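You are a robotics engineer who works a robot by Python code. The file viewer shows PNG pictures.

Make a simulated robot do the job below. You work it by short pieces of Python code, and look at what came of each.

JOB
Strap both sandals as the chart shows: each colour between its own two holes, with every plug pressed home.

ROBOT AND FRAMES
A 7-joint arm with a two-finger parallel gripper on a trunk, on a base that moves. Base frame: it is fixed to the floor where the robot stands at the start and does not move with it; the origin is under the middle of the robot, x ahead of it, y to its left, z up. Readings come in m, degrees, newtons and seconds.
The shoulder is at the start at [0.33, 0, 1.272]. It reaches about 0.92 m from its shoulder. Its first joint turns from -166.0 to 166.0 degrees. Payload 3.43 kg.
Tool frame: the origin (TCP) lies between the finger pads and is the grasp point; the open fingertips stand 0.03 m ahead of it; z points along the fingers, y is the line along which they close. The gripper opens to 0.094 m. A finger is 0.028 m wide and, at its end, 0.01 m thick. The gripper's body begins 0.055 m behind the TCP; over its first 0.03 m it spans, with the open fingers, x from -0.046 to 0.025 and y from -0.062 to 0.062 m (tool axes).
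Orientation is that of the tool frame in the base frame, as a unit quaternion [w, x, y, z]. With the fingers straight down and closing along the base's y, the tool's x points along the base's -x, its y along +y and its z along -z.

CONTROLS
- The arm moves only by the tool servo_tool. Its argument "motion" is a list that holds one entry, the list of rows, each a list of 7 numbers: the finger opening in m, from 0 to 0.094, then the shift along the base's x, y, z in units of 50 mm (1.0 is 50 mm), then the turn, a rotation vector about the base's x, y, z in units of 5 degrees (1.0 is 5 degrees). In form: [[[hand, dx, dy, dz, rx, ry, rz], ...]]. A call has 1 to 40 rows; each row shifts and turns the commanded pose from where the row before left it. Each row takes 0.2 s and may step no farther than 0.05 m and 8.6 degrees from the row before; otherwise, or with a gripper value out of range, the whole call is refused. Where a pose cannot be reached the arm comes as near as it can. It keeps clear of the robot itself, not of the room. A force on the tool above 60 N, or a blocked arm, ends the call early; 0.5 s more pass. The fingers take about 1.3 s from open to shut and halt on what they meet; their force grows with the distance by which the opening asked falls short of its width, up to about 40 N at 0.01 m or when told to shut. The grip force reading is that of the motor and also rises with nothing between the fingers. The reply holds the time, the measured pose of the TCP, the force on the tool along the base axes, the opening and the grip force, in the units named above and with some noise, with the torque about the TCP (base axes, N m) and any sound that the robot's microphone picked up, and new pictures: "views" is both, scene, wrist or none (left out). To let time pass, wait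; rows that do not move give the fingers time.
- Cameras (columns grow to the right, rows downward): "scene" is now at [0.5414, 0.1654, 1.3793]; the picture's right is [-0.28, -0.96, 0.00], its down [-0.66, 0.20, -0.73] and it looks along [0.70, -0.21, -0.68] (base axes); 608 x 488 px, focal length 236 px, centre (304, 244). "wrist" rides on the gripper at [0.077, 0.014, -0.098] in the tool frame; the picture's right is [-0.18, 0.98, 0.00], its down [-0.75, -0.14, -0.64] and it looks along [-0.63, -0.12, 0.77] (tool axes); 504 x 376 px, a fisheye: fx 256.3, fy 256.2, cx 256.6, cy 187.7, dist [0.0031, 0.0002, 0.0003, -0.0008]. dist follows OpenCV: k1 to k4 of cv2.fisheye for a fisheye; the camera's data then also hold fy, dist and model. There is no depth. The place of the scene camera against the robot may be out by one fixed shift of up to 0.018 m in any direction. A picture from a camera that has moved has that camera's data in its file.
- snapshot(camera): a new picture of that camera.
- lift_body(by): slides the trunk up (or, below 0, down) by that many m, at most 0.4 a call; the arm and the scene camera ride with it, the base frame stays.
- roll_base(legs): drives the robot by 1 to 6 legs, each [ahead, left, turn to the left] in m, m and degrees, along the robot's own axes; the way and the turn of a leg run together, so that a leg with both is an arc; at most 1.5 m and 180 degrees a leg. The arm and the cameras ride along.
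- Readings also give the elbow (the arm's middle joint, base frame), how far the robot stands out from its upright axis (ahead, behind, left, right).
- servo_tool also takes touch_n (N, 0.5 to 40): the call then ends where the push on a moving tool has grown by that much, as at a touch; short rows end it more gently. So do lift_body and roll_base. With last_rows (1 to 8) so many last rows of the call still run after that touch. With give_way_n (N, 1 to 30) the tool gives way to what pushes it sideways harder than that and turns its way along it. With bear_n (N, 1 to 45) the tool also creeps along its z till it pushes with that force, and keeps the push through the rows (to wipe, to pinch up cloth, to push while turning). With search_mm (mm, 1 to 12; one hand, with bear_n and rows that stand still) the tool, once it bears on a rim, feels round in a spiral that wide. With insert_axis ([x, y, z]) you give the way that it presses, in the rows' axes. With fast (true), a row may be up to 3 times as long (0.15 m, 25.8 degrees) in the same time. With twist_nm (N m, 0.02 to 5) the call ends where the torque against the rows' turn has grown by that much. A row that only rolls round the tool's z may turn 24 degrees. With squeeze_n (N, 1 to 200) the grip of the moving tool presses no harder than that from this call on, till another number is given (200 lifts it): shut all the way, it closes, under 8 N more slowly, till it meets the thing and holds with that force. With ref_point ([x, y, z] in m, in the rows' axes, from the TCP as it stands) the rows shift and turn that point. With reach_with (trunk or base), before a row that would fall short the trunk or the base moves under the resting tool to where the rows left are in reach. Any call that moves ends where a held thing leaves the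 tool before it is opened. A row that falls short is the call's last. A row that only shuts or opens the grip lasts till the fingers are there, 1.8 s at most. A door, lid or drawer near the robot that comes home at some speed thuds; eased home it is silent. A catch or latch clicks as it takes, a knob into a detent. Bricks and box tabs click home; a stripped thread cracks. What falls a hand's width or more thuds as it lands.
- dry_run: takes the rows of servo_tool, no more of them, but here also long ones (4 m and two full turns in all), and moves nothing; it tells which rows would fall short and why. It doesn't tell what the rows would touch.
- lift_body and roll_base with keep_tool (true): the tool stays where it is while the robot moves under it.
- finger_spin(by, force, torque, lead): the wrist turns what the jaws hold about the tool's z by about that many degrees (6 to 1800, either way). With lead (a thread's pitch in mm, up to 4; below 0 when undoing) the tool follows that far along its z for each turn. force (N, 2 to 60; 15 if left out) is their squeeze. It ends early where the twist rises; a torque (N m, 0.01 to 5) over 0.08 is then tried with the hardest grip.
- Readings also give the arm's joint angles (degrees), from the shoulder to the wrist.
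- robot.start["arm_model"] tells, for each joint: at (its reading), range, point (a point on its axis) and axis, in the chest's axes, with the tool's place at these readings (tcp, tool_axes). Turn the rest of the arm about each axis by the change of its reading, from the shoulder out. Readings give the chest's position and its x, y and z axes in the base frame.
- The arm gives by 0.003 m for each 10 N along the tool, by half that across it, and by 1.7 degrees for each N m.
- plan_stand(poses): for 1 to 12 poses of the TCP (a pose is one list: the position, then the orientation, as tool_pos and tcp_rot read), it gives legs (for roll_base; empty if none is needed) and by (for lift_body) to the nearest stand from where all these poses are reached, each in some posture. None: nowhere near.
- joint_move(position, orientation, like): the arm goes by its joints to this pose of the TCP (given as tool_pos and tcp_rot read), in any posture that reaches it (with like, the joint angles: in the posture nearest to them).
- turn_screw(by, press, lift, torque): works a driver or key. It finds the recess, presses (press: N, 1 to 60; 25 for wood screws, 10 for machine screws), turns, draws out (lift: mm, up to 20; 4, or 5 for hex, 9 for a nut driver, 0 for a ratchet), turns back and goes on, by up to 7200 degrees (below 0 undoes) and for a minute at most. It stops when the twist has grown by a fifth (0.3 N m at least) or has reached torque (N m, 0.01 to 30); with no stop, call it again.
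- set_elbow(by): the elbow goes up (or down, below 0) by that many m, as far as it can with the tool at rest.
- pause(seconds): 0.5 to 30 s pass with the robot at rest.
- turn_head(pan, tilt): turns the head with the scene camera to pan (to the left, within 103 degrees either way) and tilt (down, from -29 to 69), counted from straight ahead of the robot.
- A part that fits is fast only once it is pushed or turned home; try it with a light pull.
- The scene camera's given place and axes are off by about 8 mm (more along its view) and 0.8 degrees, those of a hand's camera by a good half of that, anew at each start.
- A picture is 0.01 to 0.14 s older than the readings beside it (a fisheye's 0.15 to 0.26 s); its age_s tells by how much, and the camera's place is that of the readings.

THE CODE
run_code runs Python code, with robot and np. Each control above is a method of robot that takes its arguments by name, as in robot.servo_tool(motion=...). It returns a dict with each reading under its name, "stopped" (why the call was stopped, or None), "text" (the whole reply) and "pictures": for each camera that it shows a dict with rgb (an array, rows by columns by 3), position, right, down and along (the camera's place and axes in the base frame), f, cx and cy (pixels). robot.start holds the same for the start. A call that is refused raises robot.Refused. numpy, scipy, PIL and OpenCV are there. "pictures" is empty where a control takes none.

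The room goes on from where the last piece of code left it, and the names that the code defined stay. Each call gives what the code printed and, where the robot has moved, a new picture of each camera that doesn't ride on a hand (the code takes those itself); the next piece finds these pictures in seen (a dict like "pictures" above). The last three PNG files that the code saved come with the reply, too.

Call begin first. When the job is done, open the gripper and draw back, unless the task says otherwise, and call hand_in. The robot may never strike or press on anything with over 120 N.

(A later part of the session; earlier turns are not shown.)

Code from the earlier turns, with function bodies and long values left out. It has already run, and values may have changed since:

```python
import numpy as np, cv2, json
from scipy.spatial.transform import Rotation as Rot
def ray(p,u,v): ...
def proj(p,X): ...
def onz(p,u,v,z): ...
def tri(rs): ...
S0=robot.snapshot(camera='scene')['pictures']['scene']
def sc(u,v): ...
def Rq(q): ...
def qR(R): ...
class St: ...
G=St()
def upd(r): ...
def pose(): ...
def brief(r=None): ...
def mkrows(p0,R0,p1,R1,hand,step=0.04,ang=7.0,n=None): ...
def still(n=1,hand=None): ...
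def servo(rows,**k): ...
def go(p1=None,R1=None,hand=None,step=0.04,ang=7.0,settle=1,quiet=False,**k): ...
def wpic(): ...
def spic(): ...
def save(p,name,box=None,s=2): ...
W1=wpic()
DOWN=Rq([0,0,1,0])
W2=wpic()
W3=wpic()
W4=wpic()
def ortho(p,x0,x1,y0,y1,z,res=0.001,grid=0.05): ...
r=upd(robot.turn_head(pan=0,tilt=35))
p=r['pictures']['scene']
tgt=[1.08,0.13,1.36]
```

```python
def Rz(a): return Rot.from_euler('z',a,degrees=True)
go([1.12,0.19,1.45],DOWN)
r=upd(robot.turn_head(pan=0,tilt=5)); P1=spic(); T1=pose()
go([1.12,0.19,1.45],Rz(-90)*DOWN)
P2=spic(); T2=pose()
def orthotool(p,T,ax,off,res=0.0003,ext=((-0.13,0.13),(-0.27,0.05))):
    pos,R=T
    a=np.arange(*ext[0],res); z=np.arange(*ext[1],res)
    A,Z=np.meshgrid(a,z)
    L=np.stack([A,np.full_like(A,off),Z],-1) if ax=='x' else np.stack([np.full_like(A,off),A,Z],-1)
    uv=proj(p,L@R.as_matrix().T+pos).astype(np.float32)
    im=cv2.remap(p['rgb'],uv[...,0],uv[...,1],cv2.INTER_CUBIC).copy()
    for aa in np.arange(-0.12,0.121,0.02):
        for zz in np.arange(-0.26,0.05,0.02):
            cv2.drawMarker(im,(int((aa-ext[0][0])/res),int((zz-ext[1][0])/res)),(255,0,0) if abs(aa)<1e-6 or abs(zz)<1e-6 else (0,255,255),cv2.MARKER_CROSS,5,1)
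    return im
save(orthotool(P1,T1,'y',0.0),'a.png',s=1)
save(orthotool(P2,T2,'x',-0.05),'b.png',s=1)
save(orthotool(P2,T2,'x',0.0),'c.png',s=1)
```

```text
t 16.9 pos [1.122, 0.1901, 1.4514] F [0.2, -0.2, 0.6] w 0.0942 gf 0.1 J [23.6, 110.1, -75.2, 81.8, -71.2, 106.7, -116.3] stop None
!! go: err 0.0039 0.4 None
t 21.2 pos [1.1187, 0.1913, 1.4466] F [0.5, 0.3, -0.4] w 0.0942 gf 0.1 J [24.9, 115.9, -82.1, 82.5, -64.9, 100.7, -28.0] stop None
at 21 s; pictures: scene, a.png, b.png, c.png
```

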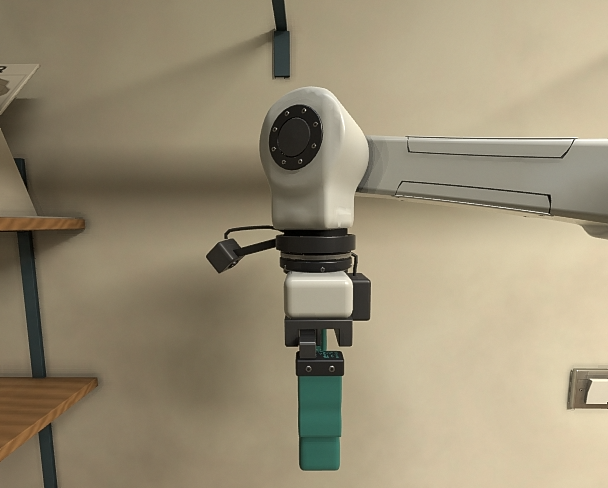

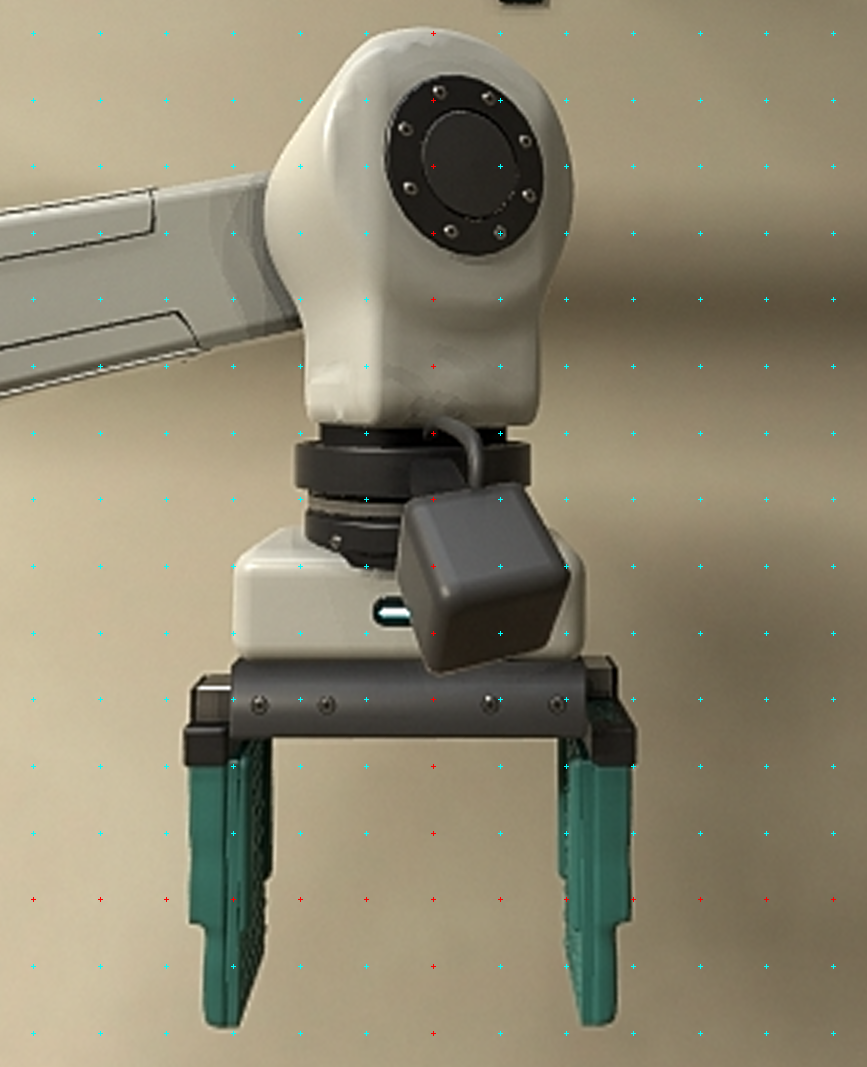

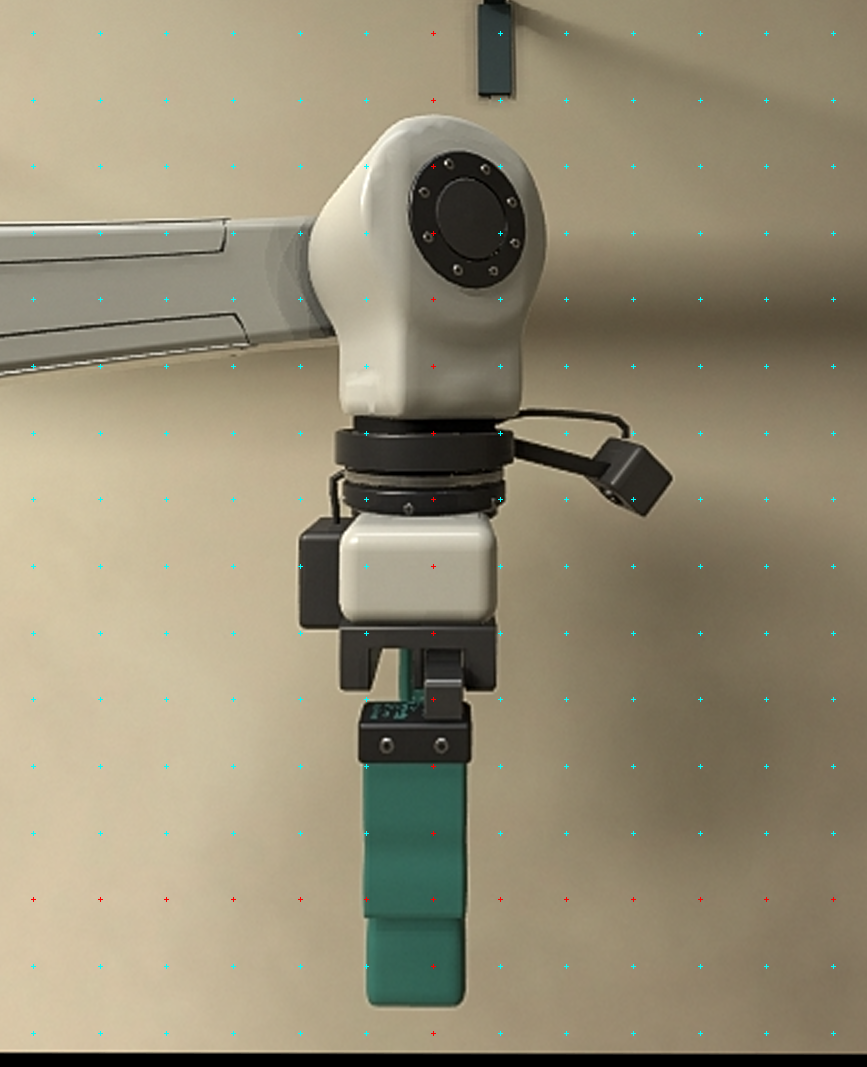

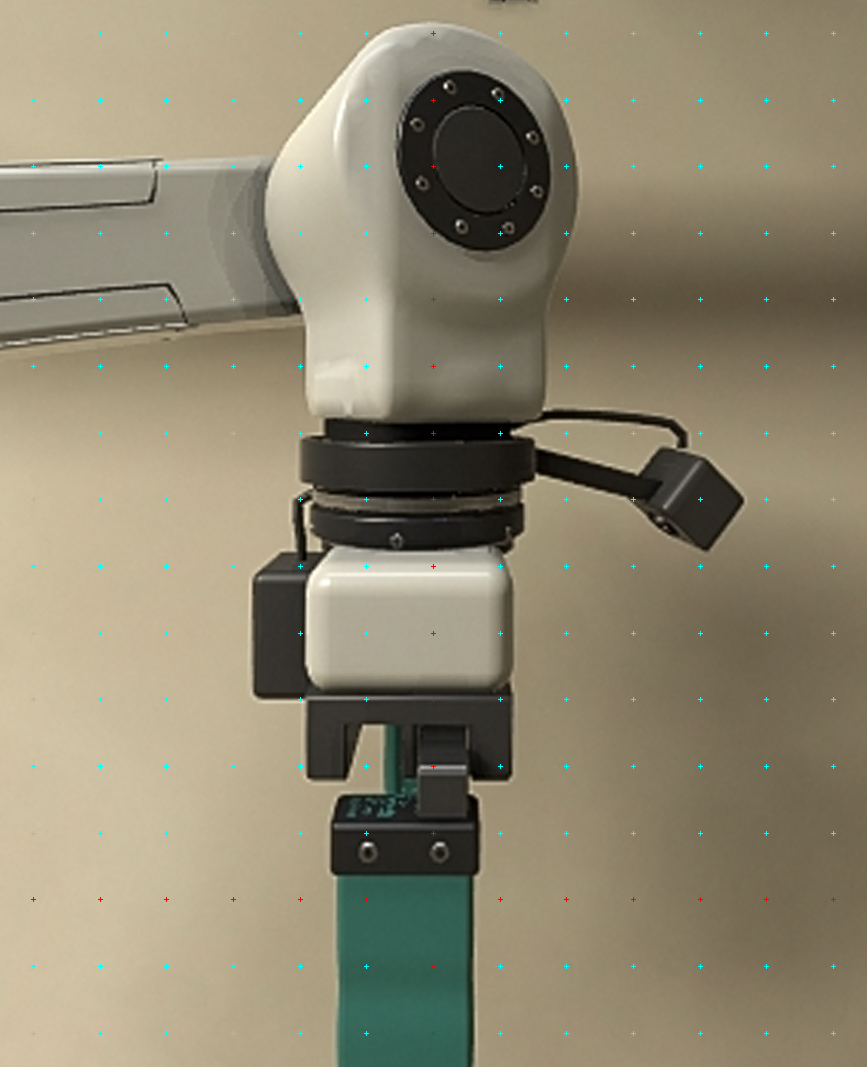

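```python
go([1.12,-0.15,1.3],Rz(-40)*DOWN,quiet=True)
go([1.12,-0.4,1.2],Rz(-20)*DOWN,quiet=True)
r=upd(robot.lift_body(by=-0.12)); brief()
upd(robot.turn_head(pan=-55,tilt=55))
def Ry(a): return Rot.from_euler('y',a,degrees=True)
def Rx(a): return Rot.from_euler('x',a,degrees=True)
def ori(yaw,pitch=0,roll=0):
    # pitch>0: fingers point ahead (away from the camera side), camera underneath; pitch<0: camera on top
    return Rz(yaw)*Ry(-pitch)*Rx(roll)*DOWN
print(ori(0,30).apply([0,0,1]))
CAL=[]
def calshot(p,R):
    d=robot.dry_run(motion=[mkrows(*pose(),p,R,0.094)[:40]])['text']
    if 'every row' not in d: print('skip',p,d); return
    go(p,R,settle=3); w=wpic(); CAL.append((w,pose()))
calshot([1.10,-0.42,1.0],ori(-19))
calshot([1.10,-0.42,0.95],ori(-19,-15))
calshot([1.14,-0.42,0.98],ori(-60,-10))
for i in range(3): save(CAL[i][0],'abc'[i]+'.png')
```

```text
!! go: err 0.0033 0.54 None
t 28.1 pos [1.1199, -0.4011, 1.0802] F [-0.1, -0.3, 0.1] w 0.0942 gf 0.0 J [78.5, 88.6, -89.6, 65.5, -91.3, 89.3, -172.5] stop None
[ 0.5    0.    -0.866]
skip [1.1, -0.42, 1.0] would fall short: row 1, 2, 3 (row 1: joint 7 at its end (1 is at the shoulder); short by 0.021 m and 1.0 degrees; another posture of the arm reaches the last pose; with reach_with the robot looks for a place from which the rows are in reach)
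skip [1.1, -0.42, 0.95] would fall short: row 1, 2, 3, 4 (row 1: joint 7 at its end (1 is at the shoulder); short by 0.029 m and 4.0 degrees; another posture of the arm reaches the last pose; with reach_with the robot looks for a place from which the rows are in reach)
t 31.5 pos [1.1391, -0.4197, 0.9791] F [-0.2, -0.9, 0.2] w 0.0942 gf 0.0 J [66.7, 80.1, -92.3, 37.7, -89.2, 89.4, -149.0] stop None
Traceback (most recent call last):
  File "code11", line 20, in <module>
    for i in range(3): save(CAL[i][0],'abc'[i]+'.png')
                            ~~~^^^
IndexError: list index out of range
at 32 s; pictures: scene, a.png
```

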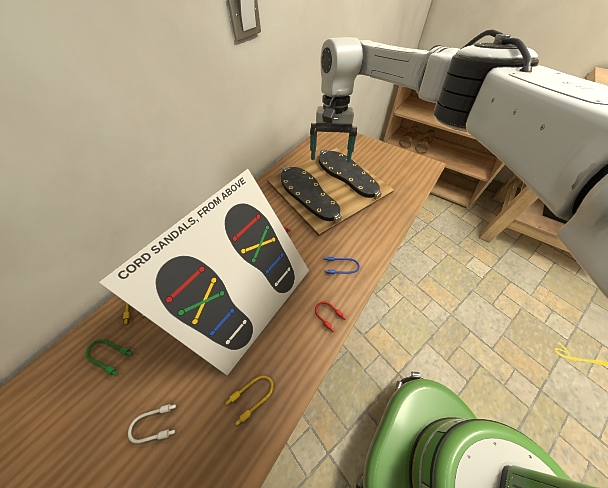

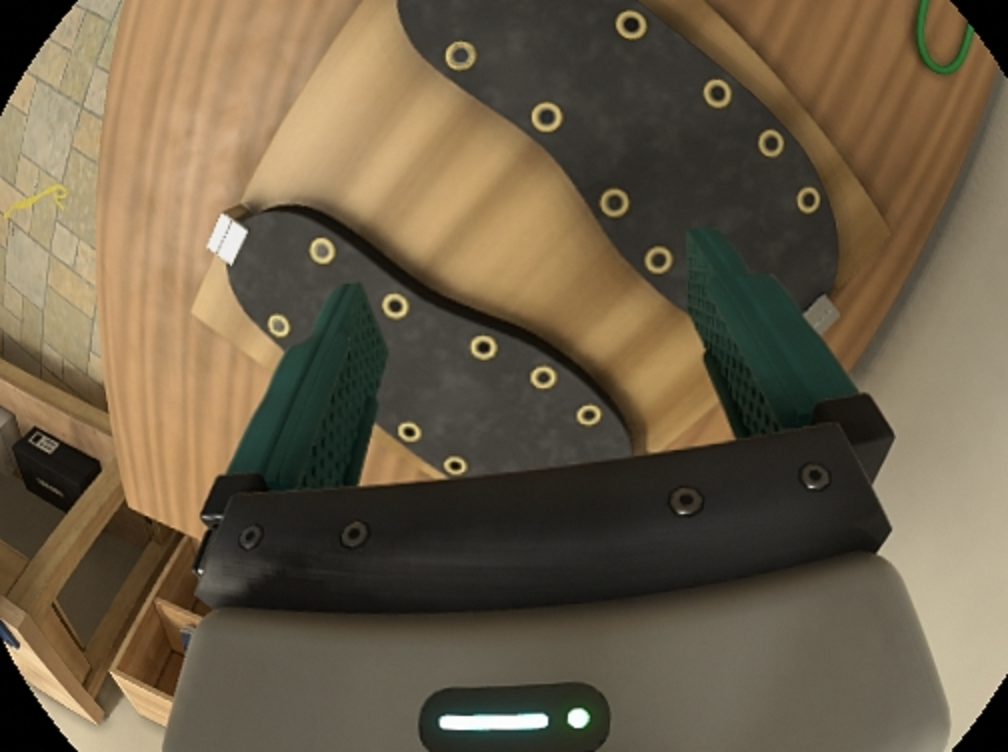

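```python
AM=robot.start['arm_model']
A_at=np.array(AM['at']);A_pt=np.array(AM['point']);A_ax=np.array(AM['axis']);A_ax/=np.linalg.norm(A_ax,axis=1)[:,None];A_rng=np.array(AM['range'])
A_tcp=np.array(AM['tcp']);A_R=np.array(AM['tool_axes']).T
def rodr(a,t):
    K=np.array([[0,-a[2],a[1]],[a[2],0,-a[0]],[-a[1],a[0],0]]);return np.eye(3)+np.sin(t)*K+(1-np.cos(t))*K@K
def fk(q,chest=None,CR=None):
    if chest is None: chest=np.array(G.last['chest position'])
    if CR is None: CR=np.array(G.last['chest axes']).T
    R=CR.copy();t=np.array(chest,float);pts=[];axs=[]
    for i in range(7):
        pts.append(R@A_pt[i]+t);axs.append(R@A_ax[i])
        Ri=rodr(A_ax[i],np.radians(q[i]-A_at[i]))
        t=t+R@(A_pt[i]-Ri@A_pt[i]);R=R@Ri
    return R@A_tcp+t,R@A_R,np.array(pts),np.array(axs)
print(fk(G.last['joint angles']),G.last['tool_pos'],G.last['elbow'],pose()[1].as_matrix())
calshot([1.17,-0.45,0.96],ori(-50,-20))
calshot([1.14,-0.50,0.97],ori(-100,-5))
calshot([1.10,-0.46,0.95],ori(-140,0))
calshot([1.05,-0.42,0.98],ori(-199,0))
calshot([1.06,-0.48,0.93],ori(-199,-10))
calshot([1.09,-0.36,0.93],ori(-199,-10))
print(len(CAL))
for i in range(3): save(CAL[-1-i][0],'abc'[i]+'.png')
```

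```text
(array([ 1.1374, -0.4197,  0.9798]), array([[-0.4952,  0.8642, -0.0893],
       [ 0.8513,  0.5032,  0.1489],
       [ 0.1736, -0.0023, -0.9848]]), array([[ 0.6774,  0.001 ,  1.3968],
       [ 0.6774,  0.001 ,  1.2968],
       [ 0.7209, -0.0996,  1.2776],
       [ 0.8568, -0.3194,  1.2315],
       [ 0.9301, -0.4015,  1.2118],
       [ 1.1558, -0.4502,  1.1817],
       [ 1.1495, -0.4398,  1.1127]]), array([[ 0.    ,  0.    , -1.    ],
       [-0.9178, -0.397 ,  0.0001],
       [ 0.3911, -0.9042, -0.1719],
       [ 0.1052, -0.1417,  0.9843],
       [ 0.8685, -0.469 , -0.1603],
       [ 0.4858,  0.8697,  0.0873],
       [-0.0893,  0.1489, -0.9848]])) [1.1391, -0.4197, 0.9791] [0.8581, -0.3211, 1.2306] [[-0.4941  0.8648 -0.0895]
 [ 0.852   0.5021  0.1481]
 [ 0.173  -0.0031 -0.9849]]
skip [1.17, -0.45, 0.96] would fall short: row 2, 3 (row 2: the arm is stretched; short by 0.012 m and 4.0 degrees; no clear posture reaches the last pose from here; it does with the base 0.071 m ahead and -0.071 to the left; it does with the tool turned by [-23.0, -19.0, 0.0] degrees about the base axes; with reach_with the robot looks for a place from which the rows are in reach)
t 33.4 pos [1.1399, -0.4995, 0.9711] F [0.5, -0.5, 0.1] w 0.0942 gf 0.1 J [59.1, 79.7, -89.8, 10.6, -87.8, 82.8, -128.8] stop None
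t 35.3 pos [1.0996, -0.4607, 0.9503] F [-0.5, -0.2, 0.2] w 0.0942 gf 0.0 J [76.8, 79.3, -95.9, 49.9, -94.6, 78.8, -65.7] stop None
t 37.8 pos [1.0527, -0.4201, 0.9805] F [0.0, 0.1, -0.1] w 0.0942 gf 0.0 J [87.5, 81.8, -96.5, 71.7, -95.8, 81.6, 4.2] stop None
!! go: err 0.0034 0.36 None
t 38.9 pos [1.059, -0.4824, 0.9278] F [0.1, 0.8, 0.1] w 0.0942 gf 0.0 J [89.0, 75.6, -95.5, 61.4, -98.8, 68.2, -7.2] stop None
!! go: err 0.0037 0.46 None
t 40.4 pos [1.0896, -0.3604, 0.9337] F [-0.2, -0.6, -0.1] w 0.0942 gf 0.0 J [87.2, 76.2, -98.2, 81.3, -105.5, 70.8, 16.0] stop None
6
at 40 s; pictures: scene, a.png, b.png, c.png
```

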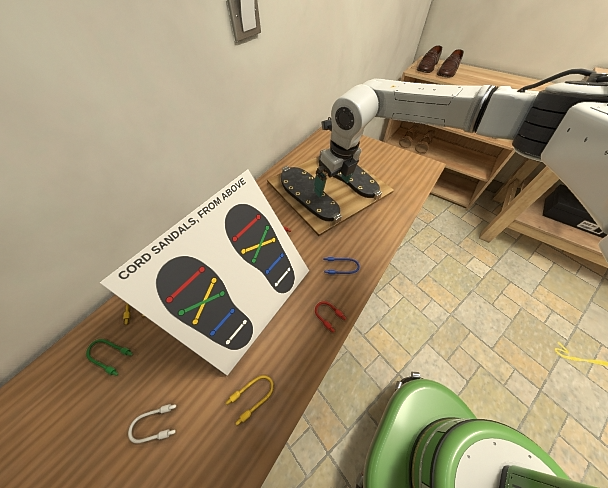

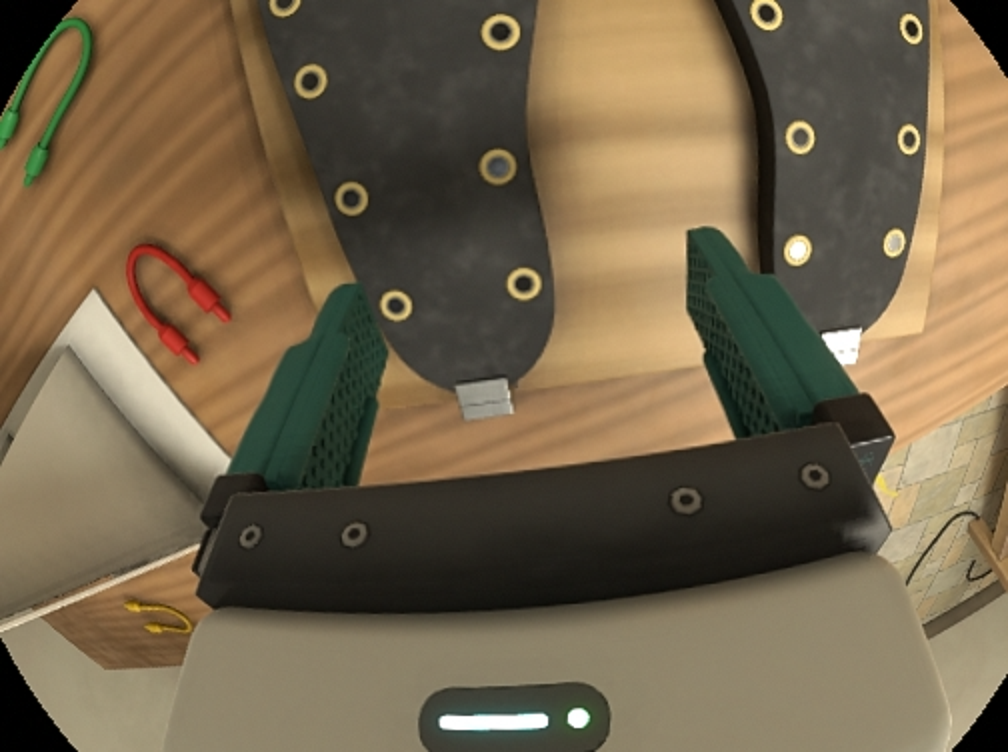

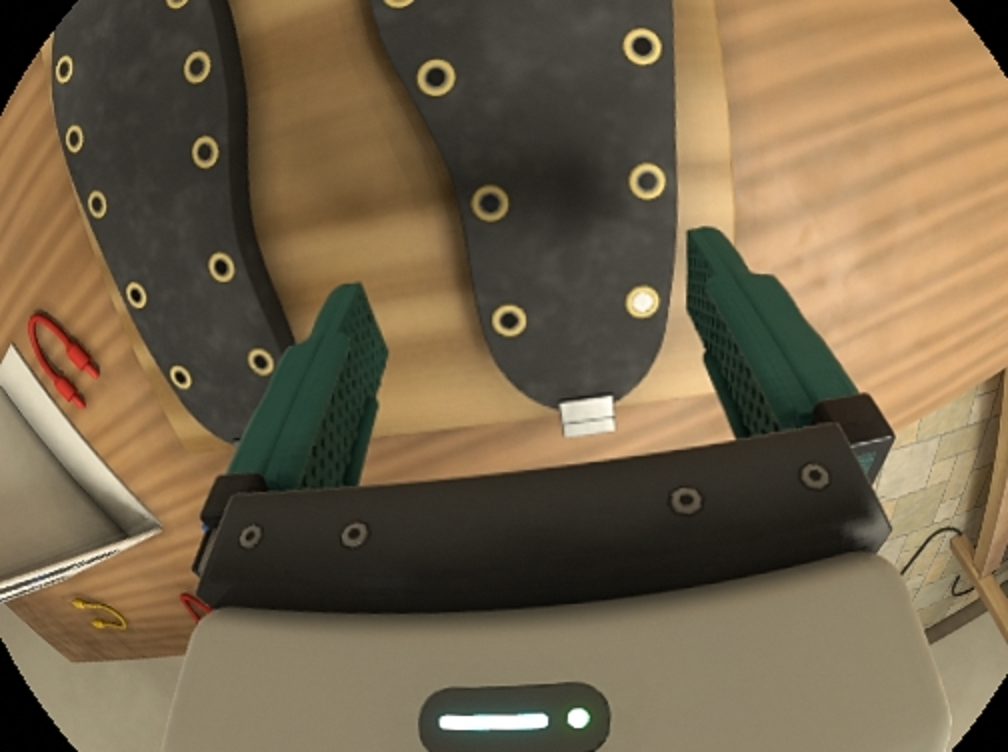

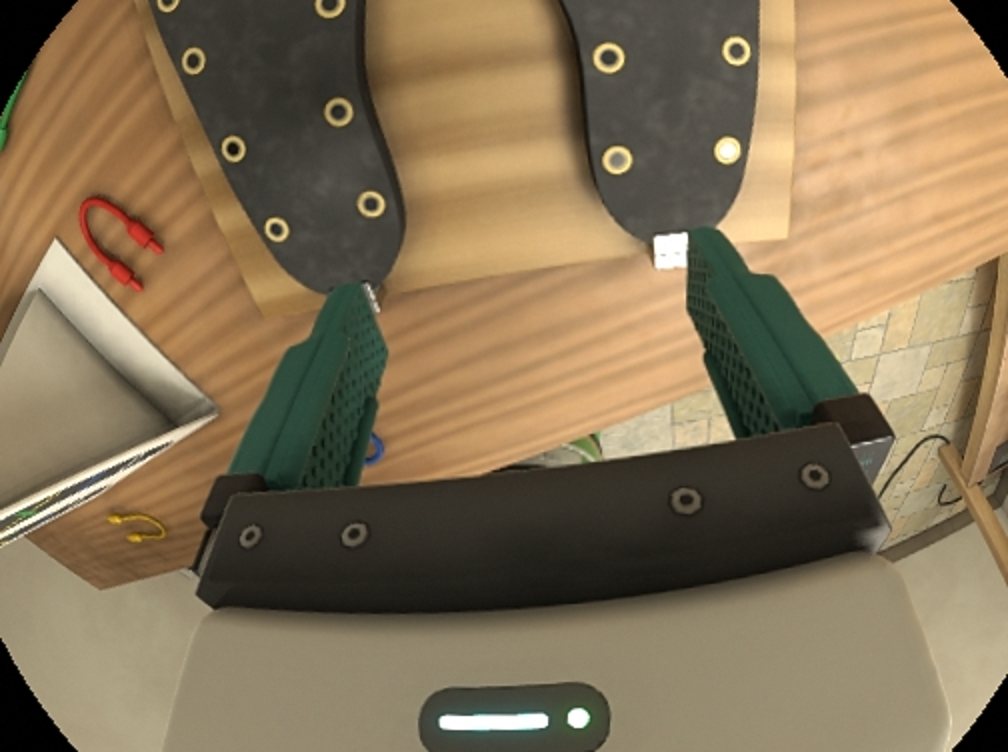

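```python
calshot([1.12,-0.40,0.95],ori(-240,0))
calshot([1.13,-0.42,0.95],ori(-290,0))
calshot([1.14,-0.46,0.94],ori(-199,10))
calshot([1.17,-0.40,0.93],ori(-199,5))
calshot([1.15,-0.40,0.93],ori(-199,35))
from scipy.optimize import least_squares
def op(u,v): return np.array([1.42-v*0.0005,-0.05-u*0.0005,0.85])
hp={'L':[((592,319),(736,370)),((561,384),(716,439)),((542,454),(680,502)),((517,551),(628,590)),((497,645),(599,681))],
    'R':[((909,431),(1054,481)),((881,497),(1037,552)),((869,569),(1007,618)),((855,670),(965,709)),((820,759),(922,795))]}
H={}
for s in 'LR':
    for i,pr in enumerate(hp[s]):
        for j,a in enumerate(pr):
            X=op(*a);o=W2['position'];H[s+str(i+1)+'lr'[j]]=o+(X-o)*(0.862-o[2])/(X[2]-o[2])
def ringfind(p,X,half=0.016,res=0.0002):
    g=np.arange(-half,half+1e-9,res);A,B=np.meshgrid(g,g)
    P=np.stack([X[0]+A,X[1]+B,np.full_like(A,X[2])],-1)
    uv=proj(p,P).astype(np.float32)
    c=proj(p,X)
    if not(8<c[0]<p['rgb'].shape[1]-8 and 8<c[1]<p['rgb'].shape[0]-8): return None
    im=cv2.remap(p['rgb'].astype(np.float32),uv[...,0],uv[...,1],cv2.INTER_CUBIC)
    f=im[...,0]-im[...,2]
    gg=np.arange(-0.009,0.009+1e-9,res);a,b=np.meshgrid(gg,gg);rr=np.hypot(a,b)
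    T=cv2.GaussianBlur(((rr>0.0042)&(rr<0.0072)).astype(np.float32),(0,0),3)
    m=cv2.matchTemplate(f,T,cv2.TM_CCOEFF_NORMED)
    j,i=np.unravel_index(m.argmax(),m.shape)
    if min(i,j)<1 or max(i,j)>m.shape[0]-2: return None
    di=0.5*(m[j,i-1]-m[j,i+1])/(m[j,i-1]-2*m[j,i]+m[j,i+1]);dj=0.5*(m[j-1,i]-m[j+1,i])/(m[j-1,i]-2*m[j,i]+m[j+1,i])
    k=(T.shape[0]-1)/2
    Y=np.array([X[0]-half+(i+di+k)*res,X[1]-half+(j+dj+k)*res,X[2]])
    return Y,proj(p,Y),m.max()
def corr(p,d):
    M=np.array([p['right'],p['down'],p['along']]).T
    M2=M@Rot.from_rotvec(d[3:6]).as_matrix()
    q=dict(p);q['position']=np.array(p['position'])+M@d[:3];q['right'],q['down'],q['along']=M2.T
    if len(d)>6: q['cx']=p['cx']+d[6];q['cy']=p['cy']+d[7]
    return q
views=[c[0] for c in CAL]+[W1,W2,W3]
D=np.zeros(6);names=list(H)
for it in range(3):
    obs=[]
    for vi,p in enumerate(views):
        pc=corr(p,D)
        for hi,n in enumerate(names):
            f=ringfind(pc,H[n],half=0.02 if it==0 else 0.014)
            if f and f[2]>0.8: obs.append((vi,hi,f[1]))
    def res(x):
        d=x[:6];Hs=x[6:].reshape(-1,3);pcs=[corr(p,d) for p in views]
        return np.concatenate([proj(pcs[vi],Hs[hi])-uv for vi,hi,uv in obs])
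    so=least_squares(res,np.r_[D,np.array([H[n] for n in names]).ravel()],loss='soft_l1',f_scale=0.5,x_scale=0.001)
    D=so.x[:6]
    for i,n in enumerate(names):H[n]=so.x[6+3*i:9+3*i]
    print(len(obs),np.sqrt(np.mean(so.fun**2)),D[:3],np.degrees(D[3:]))
for n in names: print(n,H[n],sum(o[1]==names.index(n) for o in obs))
rr=so.fun.reshape(-1,2)
for vi in range(len(views)):
    m=np.array([o[0]==vi for o in obs]);print(vi,m.sum(),rr[m].mean(0),rr[m].std(0))
```

```text
!! go: err 0.0041 0.22 None
t 42.5 pos [1.1203, -0.3968, 0.9475] F [0.4, 0.2, -0.4] w 0.0942 gf 0.1 J [76.7, 77.8, -93.1, 61.1, -99.2, 81.3, 45.4] stop None
!! go: err 0.0034 0.48 None
t 44.8 pos [1.128, -0.4175, 0.951] F [0.6, 0.2, -0.2] w 0.0942 gf 0.0 J [74.8, 77.7, -91.0, 55.0, -99.7, 81.7, 91.1] stop None
!! go: err 0.0031 0.29 None
t 48.3 pos [1.1418, -0.4625, 0.9394] F [0.6, 0.2, 0.4] w 0.0942 gf 0.0 J [50.9, 78.2, -88.1, 3.7, -97.6, 87.3, -27.5] stop None
!! go: err 0.0031 0.18 None
t 49.6 pos [1.1687, -0.4023, 0.9317] F [-0.6, -0.1, 0.2] w 0.0942 gf 0.1 J [62.2, 76.5, -90.1, 37.1, -98.7, 84.0, -5.3] stop None
skip [1.15, -0.4, 0.93] would fall short: row 3, 4, 5 (row 3: joint 4 at its end (1 is at the shoulder); short by 0.003 m and 6.0 degrees; no clear posture reaches the last pose from here; it does with the base 0.071 m ahead and -0.071 to the left; it does with the tool turned by [-10.0, -28.0, 0.0] degrees about the base axes; with reach_with the robot looks for a place from which the rows are in reach)
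47 0.35820168140388475 [-0.0048  0.0066 -0.007 ] [-0.2045  0.0921 -0.0438]
101 0.49100583941673703 [-0.0048  0.005  -0.0036] [-0.1505  0.1413  0.0914]
101 0.49735383773466924 [-0.0049  0.0049 -0.0036] [-0.1494  0.1567  0.0925]
L1l [ 1.2688 -0.3651  1.0571] 0
L1r [ 1.1973 -0.4308  0.9311] 0
L2l [ 1.2301 -0.3325  0.8544] 7
L2r [ 1.2781 -0.4527  0.6402] 1
L3l [ 1.1951 -0.3237  0.8549] 9
L3r [ 1.0841 -0.0923  1.1583] 0
L4l [ 1.1462 -0.3114  0.8545] 9
L4r [ 1.1266 -0.3669  0.8552] 10
L5l [ 1.0505 -0.2564  1.2104] 1
L5r [ 1.0809 -0.3525  0.8554] 8
R1l [ 1.2054 -0.5072  0.857 ] 4
R1r [ 1.1803 -0.5816  0.8539] 3
R2l [ 1.1731 -0.4938  0.855 ] 6
R2r [ 1.1453 -0.5724  0.8547] 5
R3l [ 1.1371 -0.4875  0.8555] 7
R3r [ 1.1131 -0.5566  0.856 ] 6
R4l [ 1.0868 -0.4805  0.8567] 10
R4r [ 0.5421 -0.5577  0.9016] 0
R5l [ 1.0422 -0.4633  0.8564] 9
R5r [ 1.0246 -0.5136  0.8572] 6
0 14 [-0.1223  0.0929] [0.2779 0.2208]
1 8 [-0.706  -0.5565] [0.3602 0.3429]
2 10 [ 0.4627 -0.7911] [0.2815 0.5037]
3 7 [-0.0672 -0.2363] [0.0916 0.0682]
4 10 [0.7539 0.0023] [0.1564 0.1243]
5 8 [-0.2036  0.2296] [0.228 0.181]
6 7 [-0.2304  0.8142] [0.0879 0.1046]
7 8 [-0.7251 -0.0629] [0.2043 0.3087]
8 9 [-0.0373  0.3799] [0.1807 0.3151]
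9 9 [0.4117 0.0503] [0.2697 0.1497]
code13:58: RuntimeWarning: Mean of empty slice.
  m=np.array([o[0]==vi for o in obs]);print(vi,m.sum(),rr[m].mean(0),rr[m].std(0))
numpy/_core/_methods.py:136: RuntimeWarning: invalid value encountered in divide
  ret = um.true_divide(
numpy/_core/_methods.py:222: RuntimeWarning: Degrees of freedom <= 0 for slice
  ret = _var(a, axis=axis, dtype=dtype, out=out, ddof=ddof,
numpy/_core/_methods.py:180: RuntimeWarning: invalid value encountered in divide
  arrmean = um.true_divide(arrmean, div, out=arrmean,
numpy/_core/_methods.py:211: RuntimeWarning: invalid value encountered in divide
  ret = um.true_divide(
10 0 [nan nan] [nan nan]
11 7 [ 0.3292 -0.3617] [0.3339 0.1958]
12 4 [-0.0887  0.5888] [0.1572 0.1147]
at 50 s; pictures: scene
```

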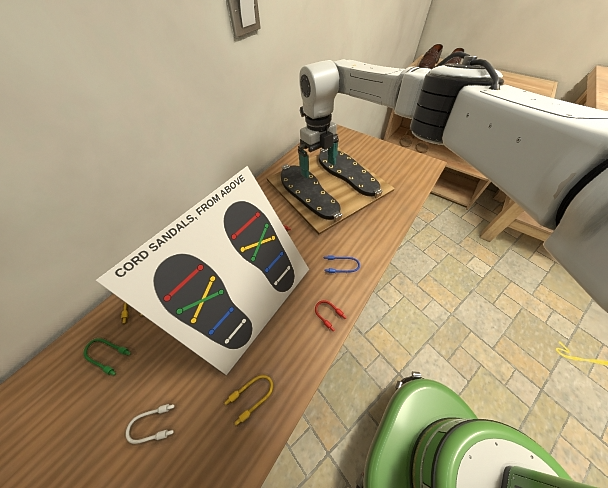

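```python
for s in 'LR':
    for i,pr in enumerate(hp[s]):
        for j,a in enumerate(pr):
            H[s+str(i+1)+'lr'[j]]=onz(corr(W2,D),*proj(W2,op(*a)),0.855)
def bundle(views,D,iters=2,thr=0.78):
  for it in range(iters):
    obs=[]
    for vi,p in enumerate(views):
        pc=corr(p,D)
        for hi,n in enumerate(names):
            f=ringfind(pc,H[n],half=0.014)
            if f and f[2]>thr: obs.append((vi,hi,f[1]))
    nv=len(views);H0=np.array([H[n][:2] for n in names])
    def res(x,full=True):
        d=x[:6];Hs=np.c_[x[7:47].reshape(-1,2),np.full(20,x[6])];off=x[47:].reshape(-1,3)
        pcs=[corr(p,d) for p in views]
        for q,o in zip(pcs,off): q['position']=q['position']+o
        a=np.concatenate([proj(pcs[vi],Hs[hi])-uv for vi,hi,uv in obs])
        return np.r_[a/0.2,off.ravel()/0.0005,(Hs[:,:2]-H0).ravel()/0.02] if full else a
    so=least_squares(res,np.r_[D,H[names[0]][2],H0.ravel(),np.zeros(3*nv)],loss='soft_l1',f_scale=2,x_scale=0.001)
    D=so.x[:6]
    for i,n in enumerate(names):H[n]=np.r_[so.x[7+2*i:9+2*i],so.x[6]]
    print(len(obs),np.sqrt(np.mean(res(so.x,False)**2)),D[:3],np.degrees(D[3:]))
  cov=np.linalg.inv(so.jac.T@so.jac);print('sd',np.sqrt(np.diag(cov))[:9])
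  print(so.x[47:].reshape(-1,3)*1000)
  for n in names: print(n,H[n],sum(o[1]==names.index(n) for o in obs))
  return D
D=bundle(views,D)
```

```text
137 0.09371537475467738 [-0.0045  0.0042 -0.0044] [-0.37    0.1633 -0.0912]
137 0.09374325157614329 [-0.0045  0.0042 -0.0044] [-0.3699  0.1637 -0.0898]
sd [0.0003 0.001  0.0014 0.0007 0.0013 0.0016 0.0016 0.0003 0.0004]
[[ 0.1661 -0.5442 -0.7947]
 [ 0.0238  0.5464 -0.3834]
 [ 1.2375 -0.0413  0.5007]
 [ 0.2737 -0.2532  0.0682]
 [-0.1486 -0.6549 -0.1589]
 [-0.3484  0.3335 -0.6165]
 [ 0.2542  0.7201  0.6035]
 [ 0.9033 -0.6316  0.6049]
 [-0.4082  0.3734  0.046 ]
 [-0.6127 -0.1853  0.0894]
 [ 0.     -0.      0.    ]
 [-1.1946  0.9484 -0.2714]
 [-0.003  -0.4226  0.246 ]]
L1l [ 1.2625 -0.3487  0.8561] 6
L1r [ 1.2371 -0.421   0.8561] 3
L2l [ 1.2298 -0.3332  0.8561] 8
L2r [ 1.2025 -0.411   0.8561] 6
L3l [ 1.1947 -0.3242  0.8561] 9
L3r [ 1.1706 -0.3932  0.8561] 8
L4l [ 1.1461 -0.312   0.8561] 9
L4r [ 1.1268 -0.3671  0.8561] 10
L5l [ 1.0988 -0.3017  0.8561] 8
L5r [ 1.081  -0.3527  0.8561] 8
R1l [ 1.2069 -0.5076  0.8561] 4
R1r [ 1.1815 -0.58    0.8561] 3
R2l [ 1.1736 -0.4938  0.8561] 6
R2r [ 1.1462 -0.5717  0.8561] 5
R3l [ 1.1375 -0.4878  0.8561] 7
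R3r [ 1.1133 -0.5569  0.8561] 6
R4l [ 1.087  -0.4808  0.8561] 10
R4r [ 1.0676 -0.536   0.8561] 6
R5l [ 1.0422 -0.4636  0.8561] 9
R5r [ 1.0243 -0.5145  0.8561] 6
at 50 s; pictures: none, as the robot has not moved
```

```python
def wpic(): 
    p=corr(robot.snapshot(camera='wrist')['pictures']['wrist'],D); p['pose']=pose(); return p
def go(p1=None,R1=None,hand=None,step=0.04,ang=7.0,settle=2,quiet=False,fix=0,check=True,**k):
    p0,R0=pose()
    if p1 is None:p1=p0
    if R1 is None:R1=R0
    p1=np.array(p1,float)
    if hand is None:hand=G.hand
    rows=mkrows(p0,R0,p1,R1,hand,step,ang)
    if check and len(rows)>1:
        t=robot.dry_run(motion=[rows[:40]])['text']
        if 'every row' not in t: raise RuntimeError(t)
    rows=rows+still(settle,hand)
    while rows:
        r=servo(rows[:40],**k); rows=rows[40:]
        if r['stopped']: break
    for _ in range(fix):
        if r['stopped']: break
        p,R=pose()
        if np.linalg.norm(p-p1)<0.0005 and np.degrees((R*R1.inv()).magnitude())<0.4: break
        r=servo(mkrows(p,R,p1,R1,hand,step,ang)+still(2,hand),**k)
    p,R=pose(); e=np.linalg.norm(p-p1); ea=np.degrees((R*R1.inv()).magnitude())
    if r['stopped'] or e>0.005 or ea>1.5: print('!! go: err',round(e,4),round(ea,2),r['stopped'])
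    if not quiet: brief()
    return r
go([1.05,-0.38,1.0],ori(-180,0))
go([0.90,-0.25,0.98],ori(-180,0))
go([0.87,-0.08,0.90],ori(-180,-15),fix=2)
Wa=wpic(); save(Wa,'a.png')
save(ortho(Wa,0.84,0.97,-0.13,0.0,0.836,0.000125,0.01),'b.png',s=1)
go([0.88,-0.08,0.90],ori(-270,-25),fix=2)
Wb=wpic()
save(ortho(Wb,0.84,0.97,-0.13,0.0,0.836,0.000125,0.01),'c.png',s=1)
```

```text
!! go: err 0.0058 0.32 None
t 51.0 pos [1.0541, -0.3767, 1.0024] F [0.1, -0.2, 1.2] w 0.0942 gf 0.1 J [88.8, 81.3, -92.2, 81.5, -98.2, 86.4, -6.8] stop None
!! go: err 0.0072 0.26 None
t 52.8 pos [0.8955, -0.253, 0.9752] F [0.1, -0.1, 0.0] w 0.0942 gf 0.1 J [111.1, 80.0, -102.1, 122.1, -105.2, 85.4, 12.8] stop None
t 55.9 pos [0.8713, -0.0818, 0.9001] F [-0.3, 0.3, -0.2] w 0.0942 gf 0.1 J [114.3, 63.8, -123.5, 144.6, -140.4, 82.2, 37.2] stop None
t 61.0 pos [0.881, -0.0787, 0.9005] F [-0.1, 0.1, 0.3] w 0.0942 gf 0.1 J [73.9, 67.3, -120.8, 137.1, -136.3, 111.4, 158.7] stop None
at 61 s; pictures: scene, a.png, b.png, c.png
```

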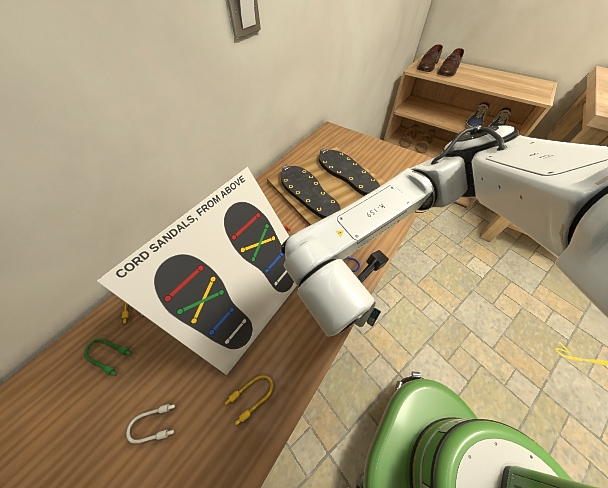

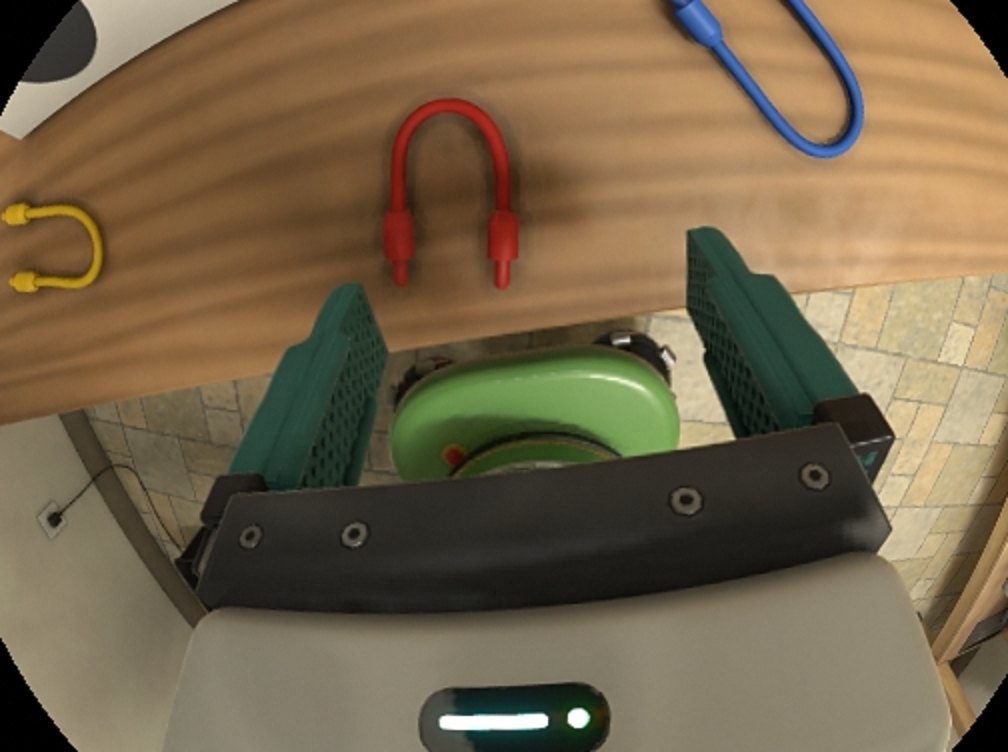

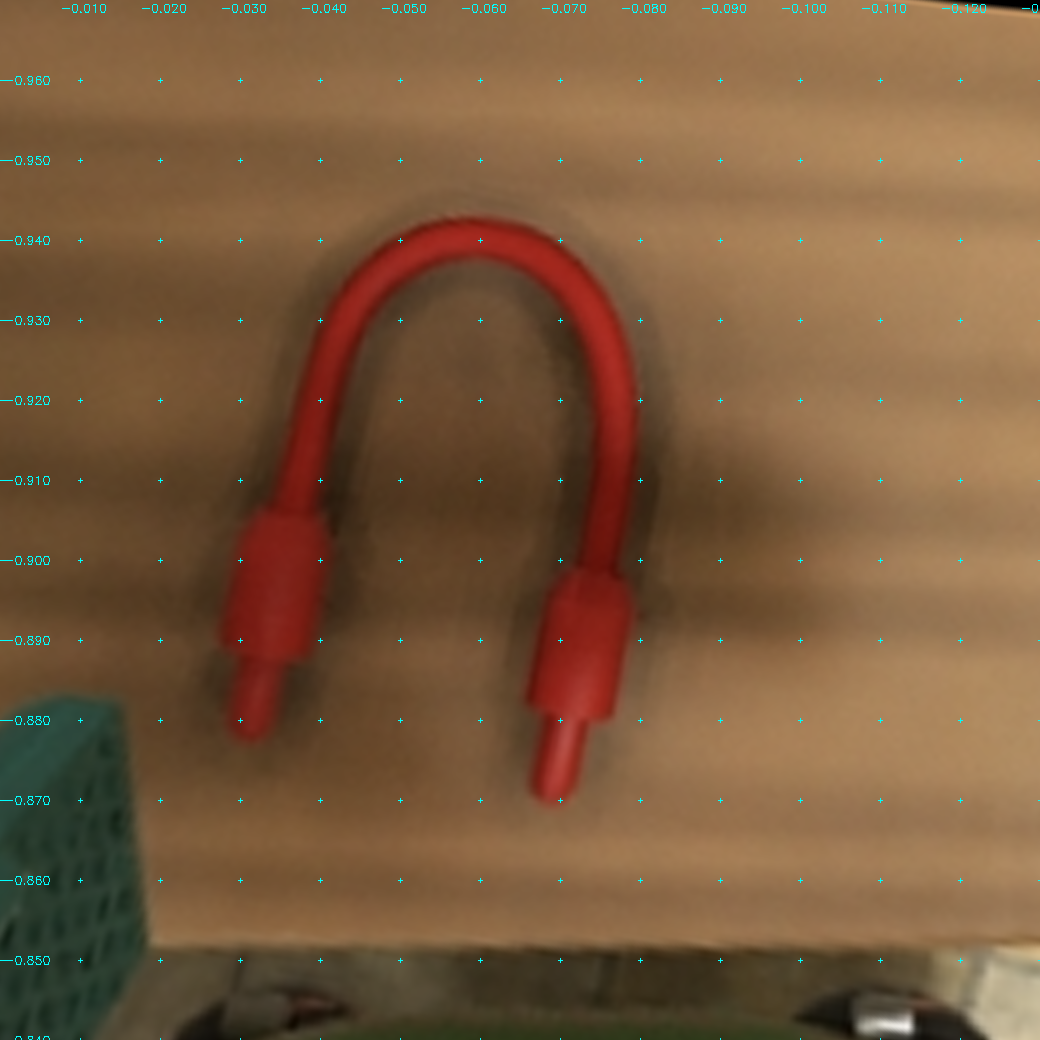

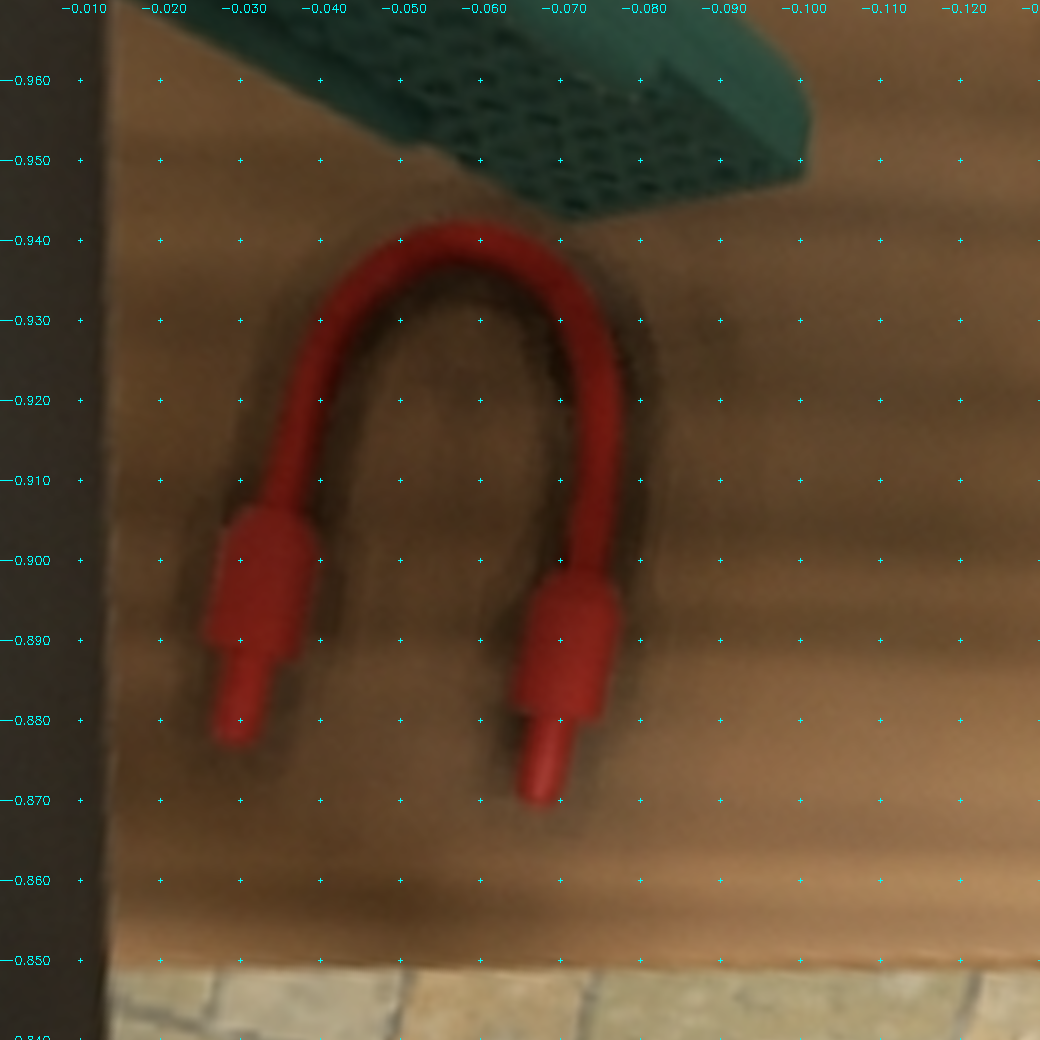

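```python
import time
Sx=seen['scene']
print(tri([ray(S0,383,91),ray(Sx,234,42)]),tri([ray(S0,406,90),ray(Sx,259,34)]))
def o2(u,v): return np.array([0.97-v*0.000125,-u*0.000125,0.836])
for a,b in [((248,740),(233,744)),((550,802),(536,805)),((274,585),(261,584)),((582,645),(567,646)),((470,236),(465,238))]:
    print(tri([ray(Wa,*proj(Wa,o2(*a))),ray(Wb,*proj(Wb,o2(*b)))]))
# finger corners in wrist picture
p,R=Wa['pose'];im=cv2.resize(Wa['rgb'],None,fx=3,fy=3,interpolation=cv2.INTER_CUBIC)
for sy in(-1,1):
    for x in(-0.014,0.014):
        for y,z in((0.047,0.03),(0.057,0.03),(0.047,0.0),(0.047,-0.03)):
            u=(proj(Wa,p+R.apply([x,sy*y,z]))+0.5)*3-0.5;cv2.circle(im,(int(u[0]),int(u[1])),2,(255,0,0),-1)
save(im[280:800,300:1300],'a.png',s=1.5)
```

```text
(array([ 1.3886, -0.3709,  1.1988]), [np.float64(0.00599188434591013), np.float64(0.00599190669765692)]) (array([ 1.3984, -0.4709,  1.1938]), [np.float64(0.007174700936643959), np.float64(0.007174716974211044)])
(array([ 0.8773, -0.0302,  0.8364]), [np.float64(0.000919512138397908), np.float64(0.0009192672461086787)])
(array([ 0.8697, -0.0681,  0.8372]), [np.float64(0.0008842786670783151), np.float64(0.0008838588951298826)])
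(array([ 0.8969, -0.0342,  0.8382]), [np.float64(0.0007376179195925428), np.float64(0.0007374080141515508)])
(array([ 0.8894, -0.0721,  0.8381]), [np.float64(0.0009111902807566499), np.float64(0.0009108276188945638)])
(array([ 0.9404, -0.0584,  0.8357]), [np.float64(0.0003371417897856793), np.float64(0.00033702343935041487)])
at 61 s; pictures: a.png
```

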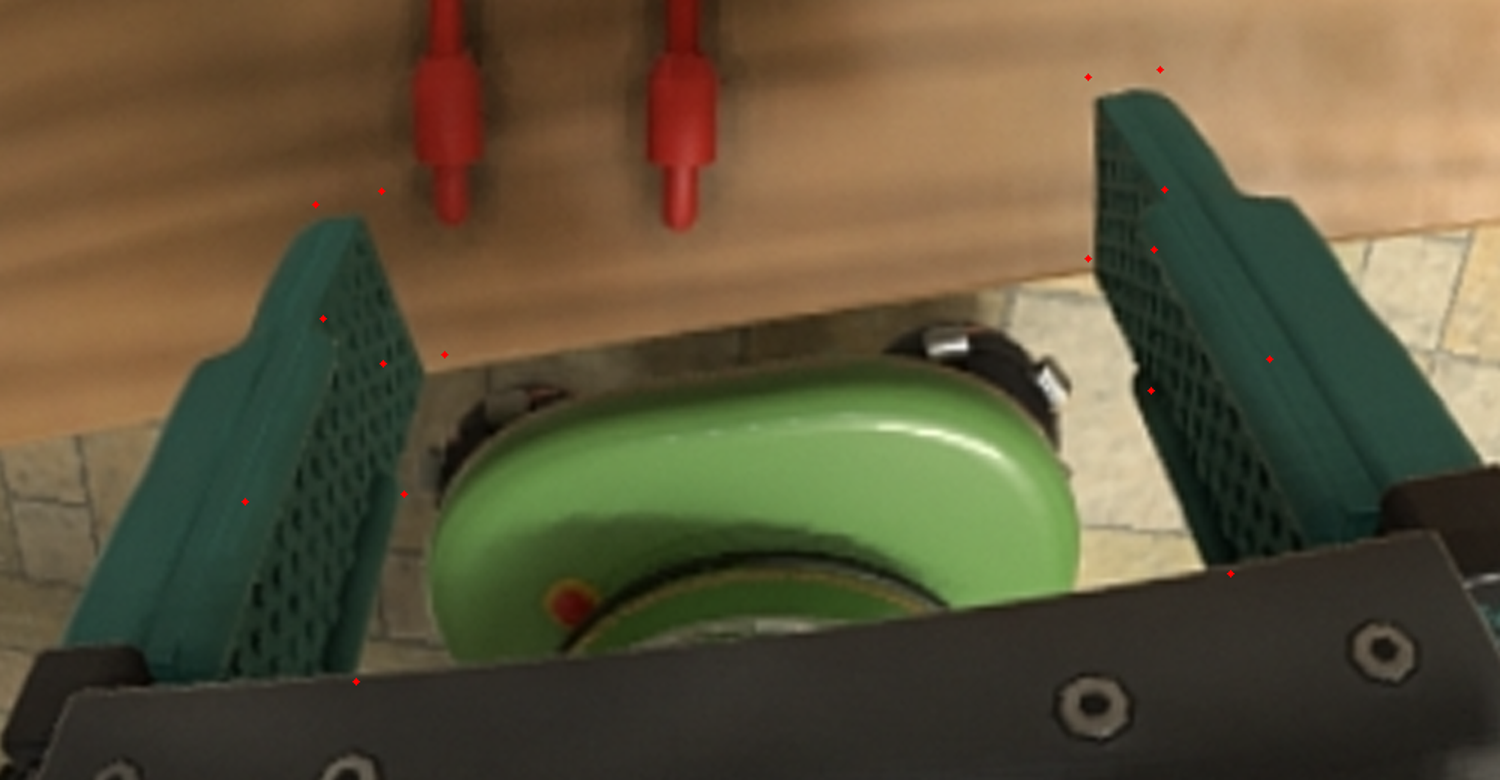

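```python
go([0.92,-0.25,1.02],ori(-199,0))
go([1.0,-0.25,1.15],ori(-150,0))
r=upd(robot.roll_base(legs=[[0,-0.35,0]])); print(r['text'])
```

```text
t 64.0 pos [0.919, -0.2528, 1.0173] F [0.3, 0.4, 0.4] w 0.0942 gf 0.1 J [100.6, 105.1, -113.4, 120.8, -88.3, 62.3, 35.7] stop None
t 66.1 pos [0.9986, -0.2483, 1.1529] F [-0.3, 0.4, 1.0] w 0.0942 gf 0.1 J [94.5, 109.2, -94.9, 110.3, -73.2, 78.9, -16.7] stop None
time_s: 68.9
tool_pos: [0.9979, -0.6004, 1.1528]
tcp_rot: [-0.001, 0.966, 0.258, 0.002]
wrist_force: [-0.5, 0.0, 0.4]
wrist_torque: [-0.02, 0.01, -0.02]
gripper_width: 0.0942
grip_force: 0.0
joint angles: [94.5, 109.2, -95.0, 110.4, -73.3, 78.8, -16.5]
elbow: [0.6876, -0.7062, 1.4109]
trunk travel left (down, up): [-0.486, 0.124]
robot x, y, heading: [0.351, -0.3492, -0.2]
stands out: [0.749, 0.45, 0.346, 0.426]
chest position: [0.6792, -0.3511, 1.2926]
chest axes: [[1.0, 0.0, -0.0001], [0.0, 1.0, 0.0002], [0.0001, -0.0002, 1.0]]
head pan, tilt: [-55.1, 55.1]
at 69 s; pictures: scene
```

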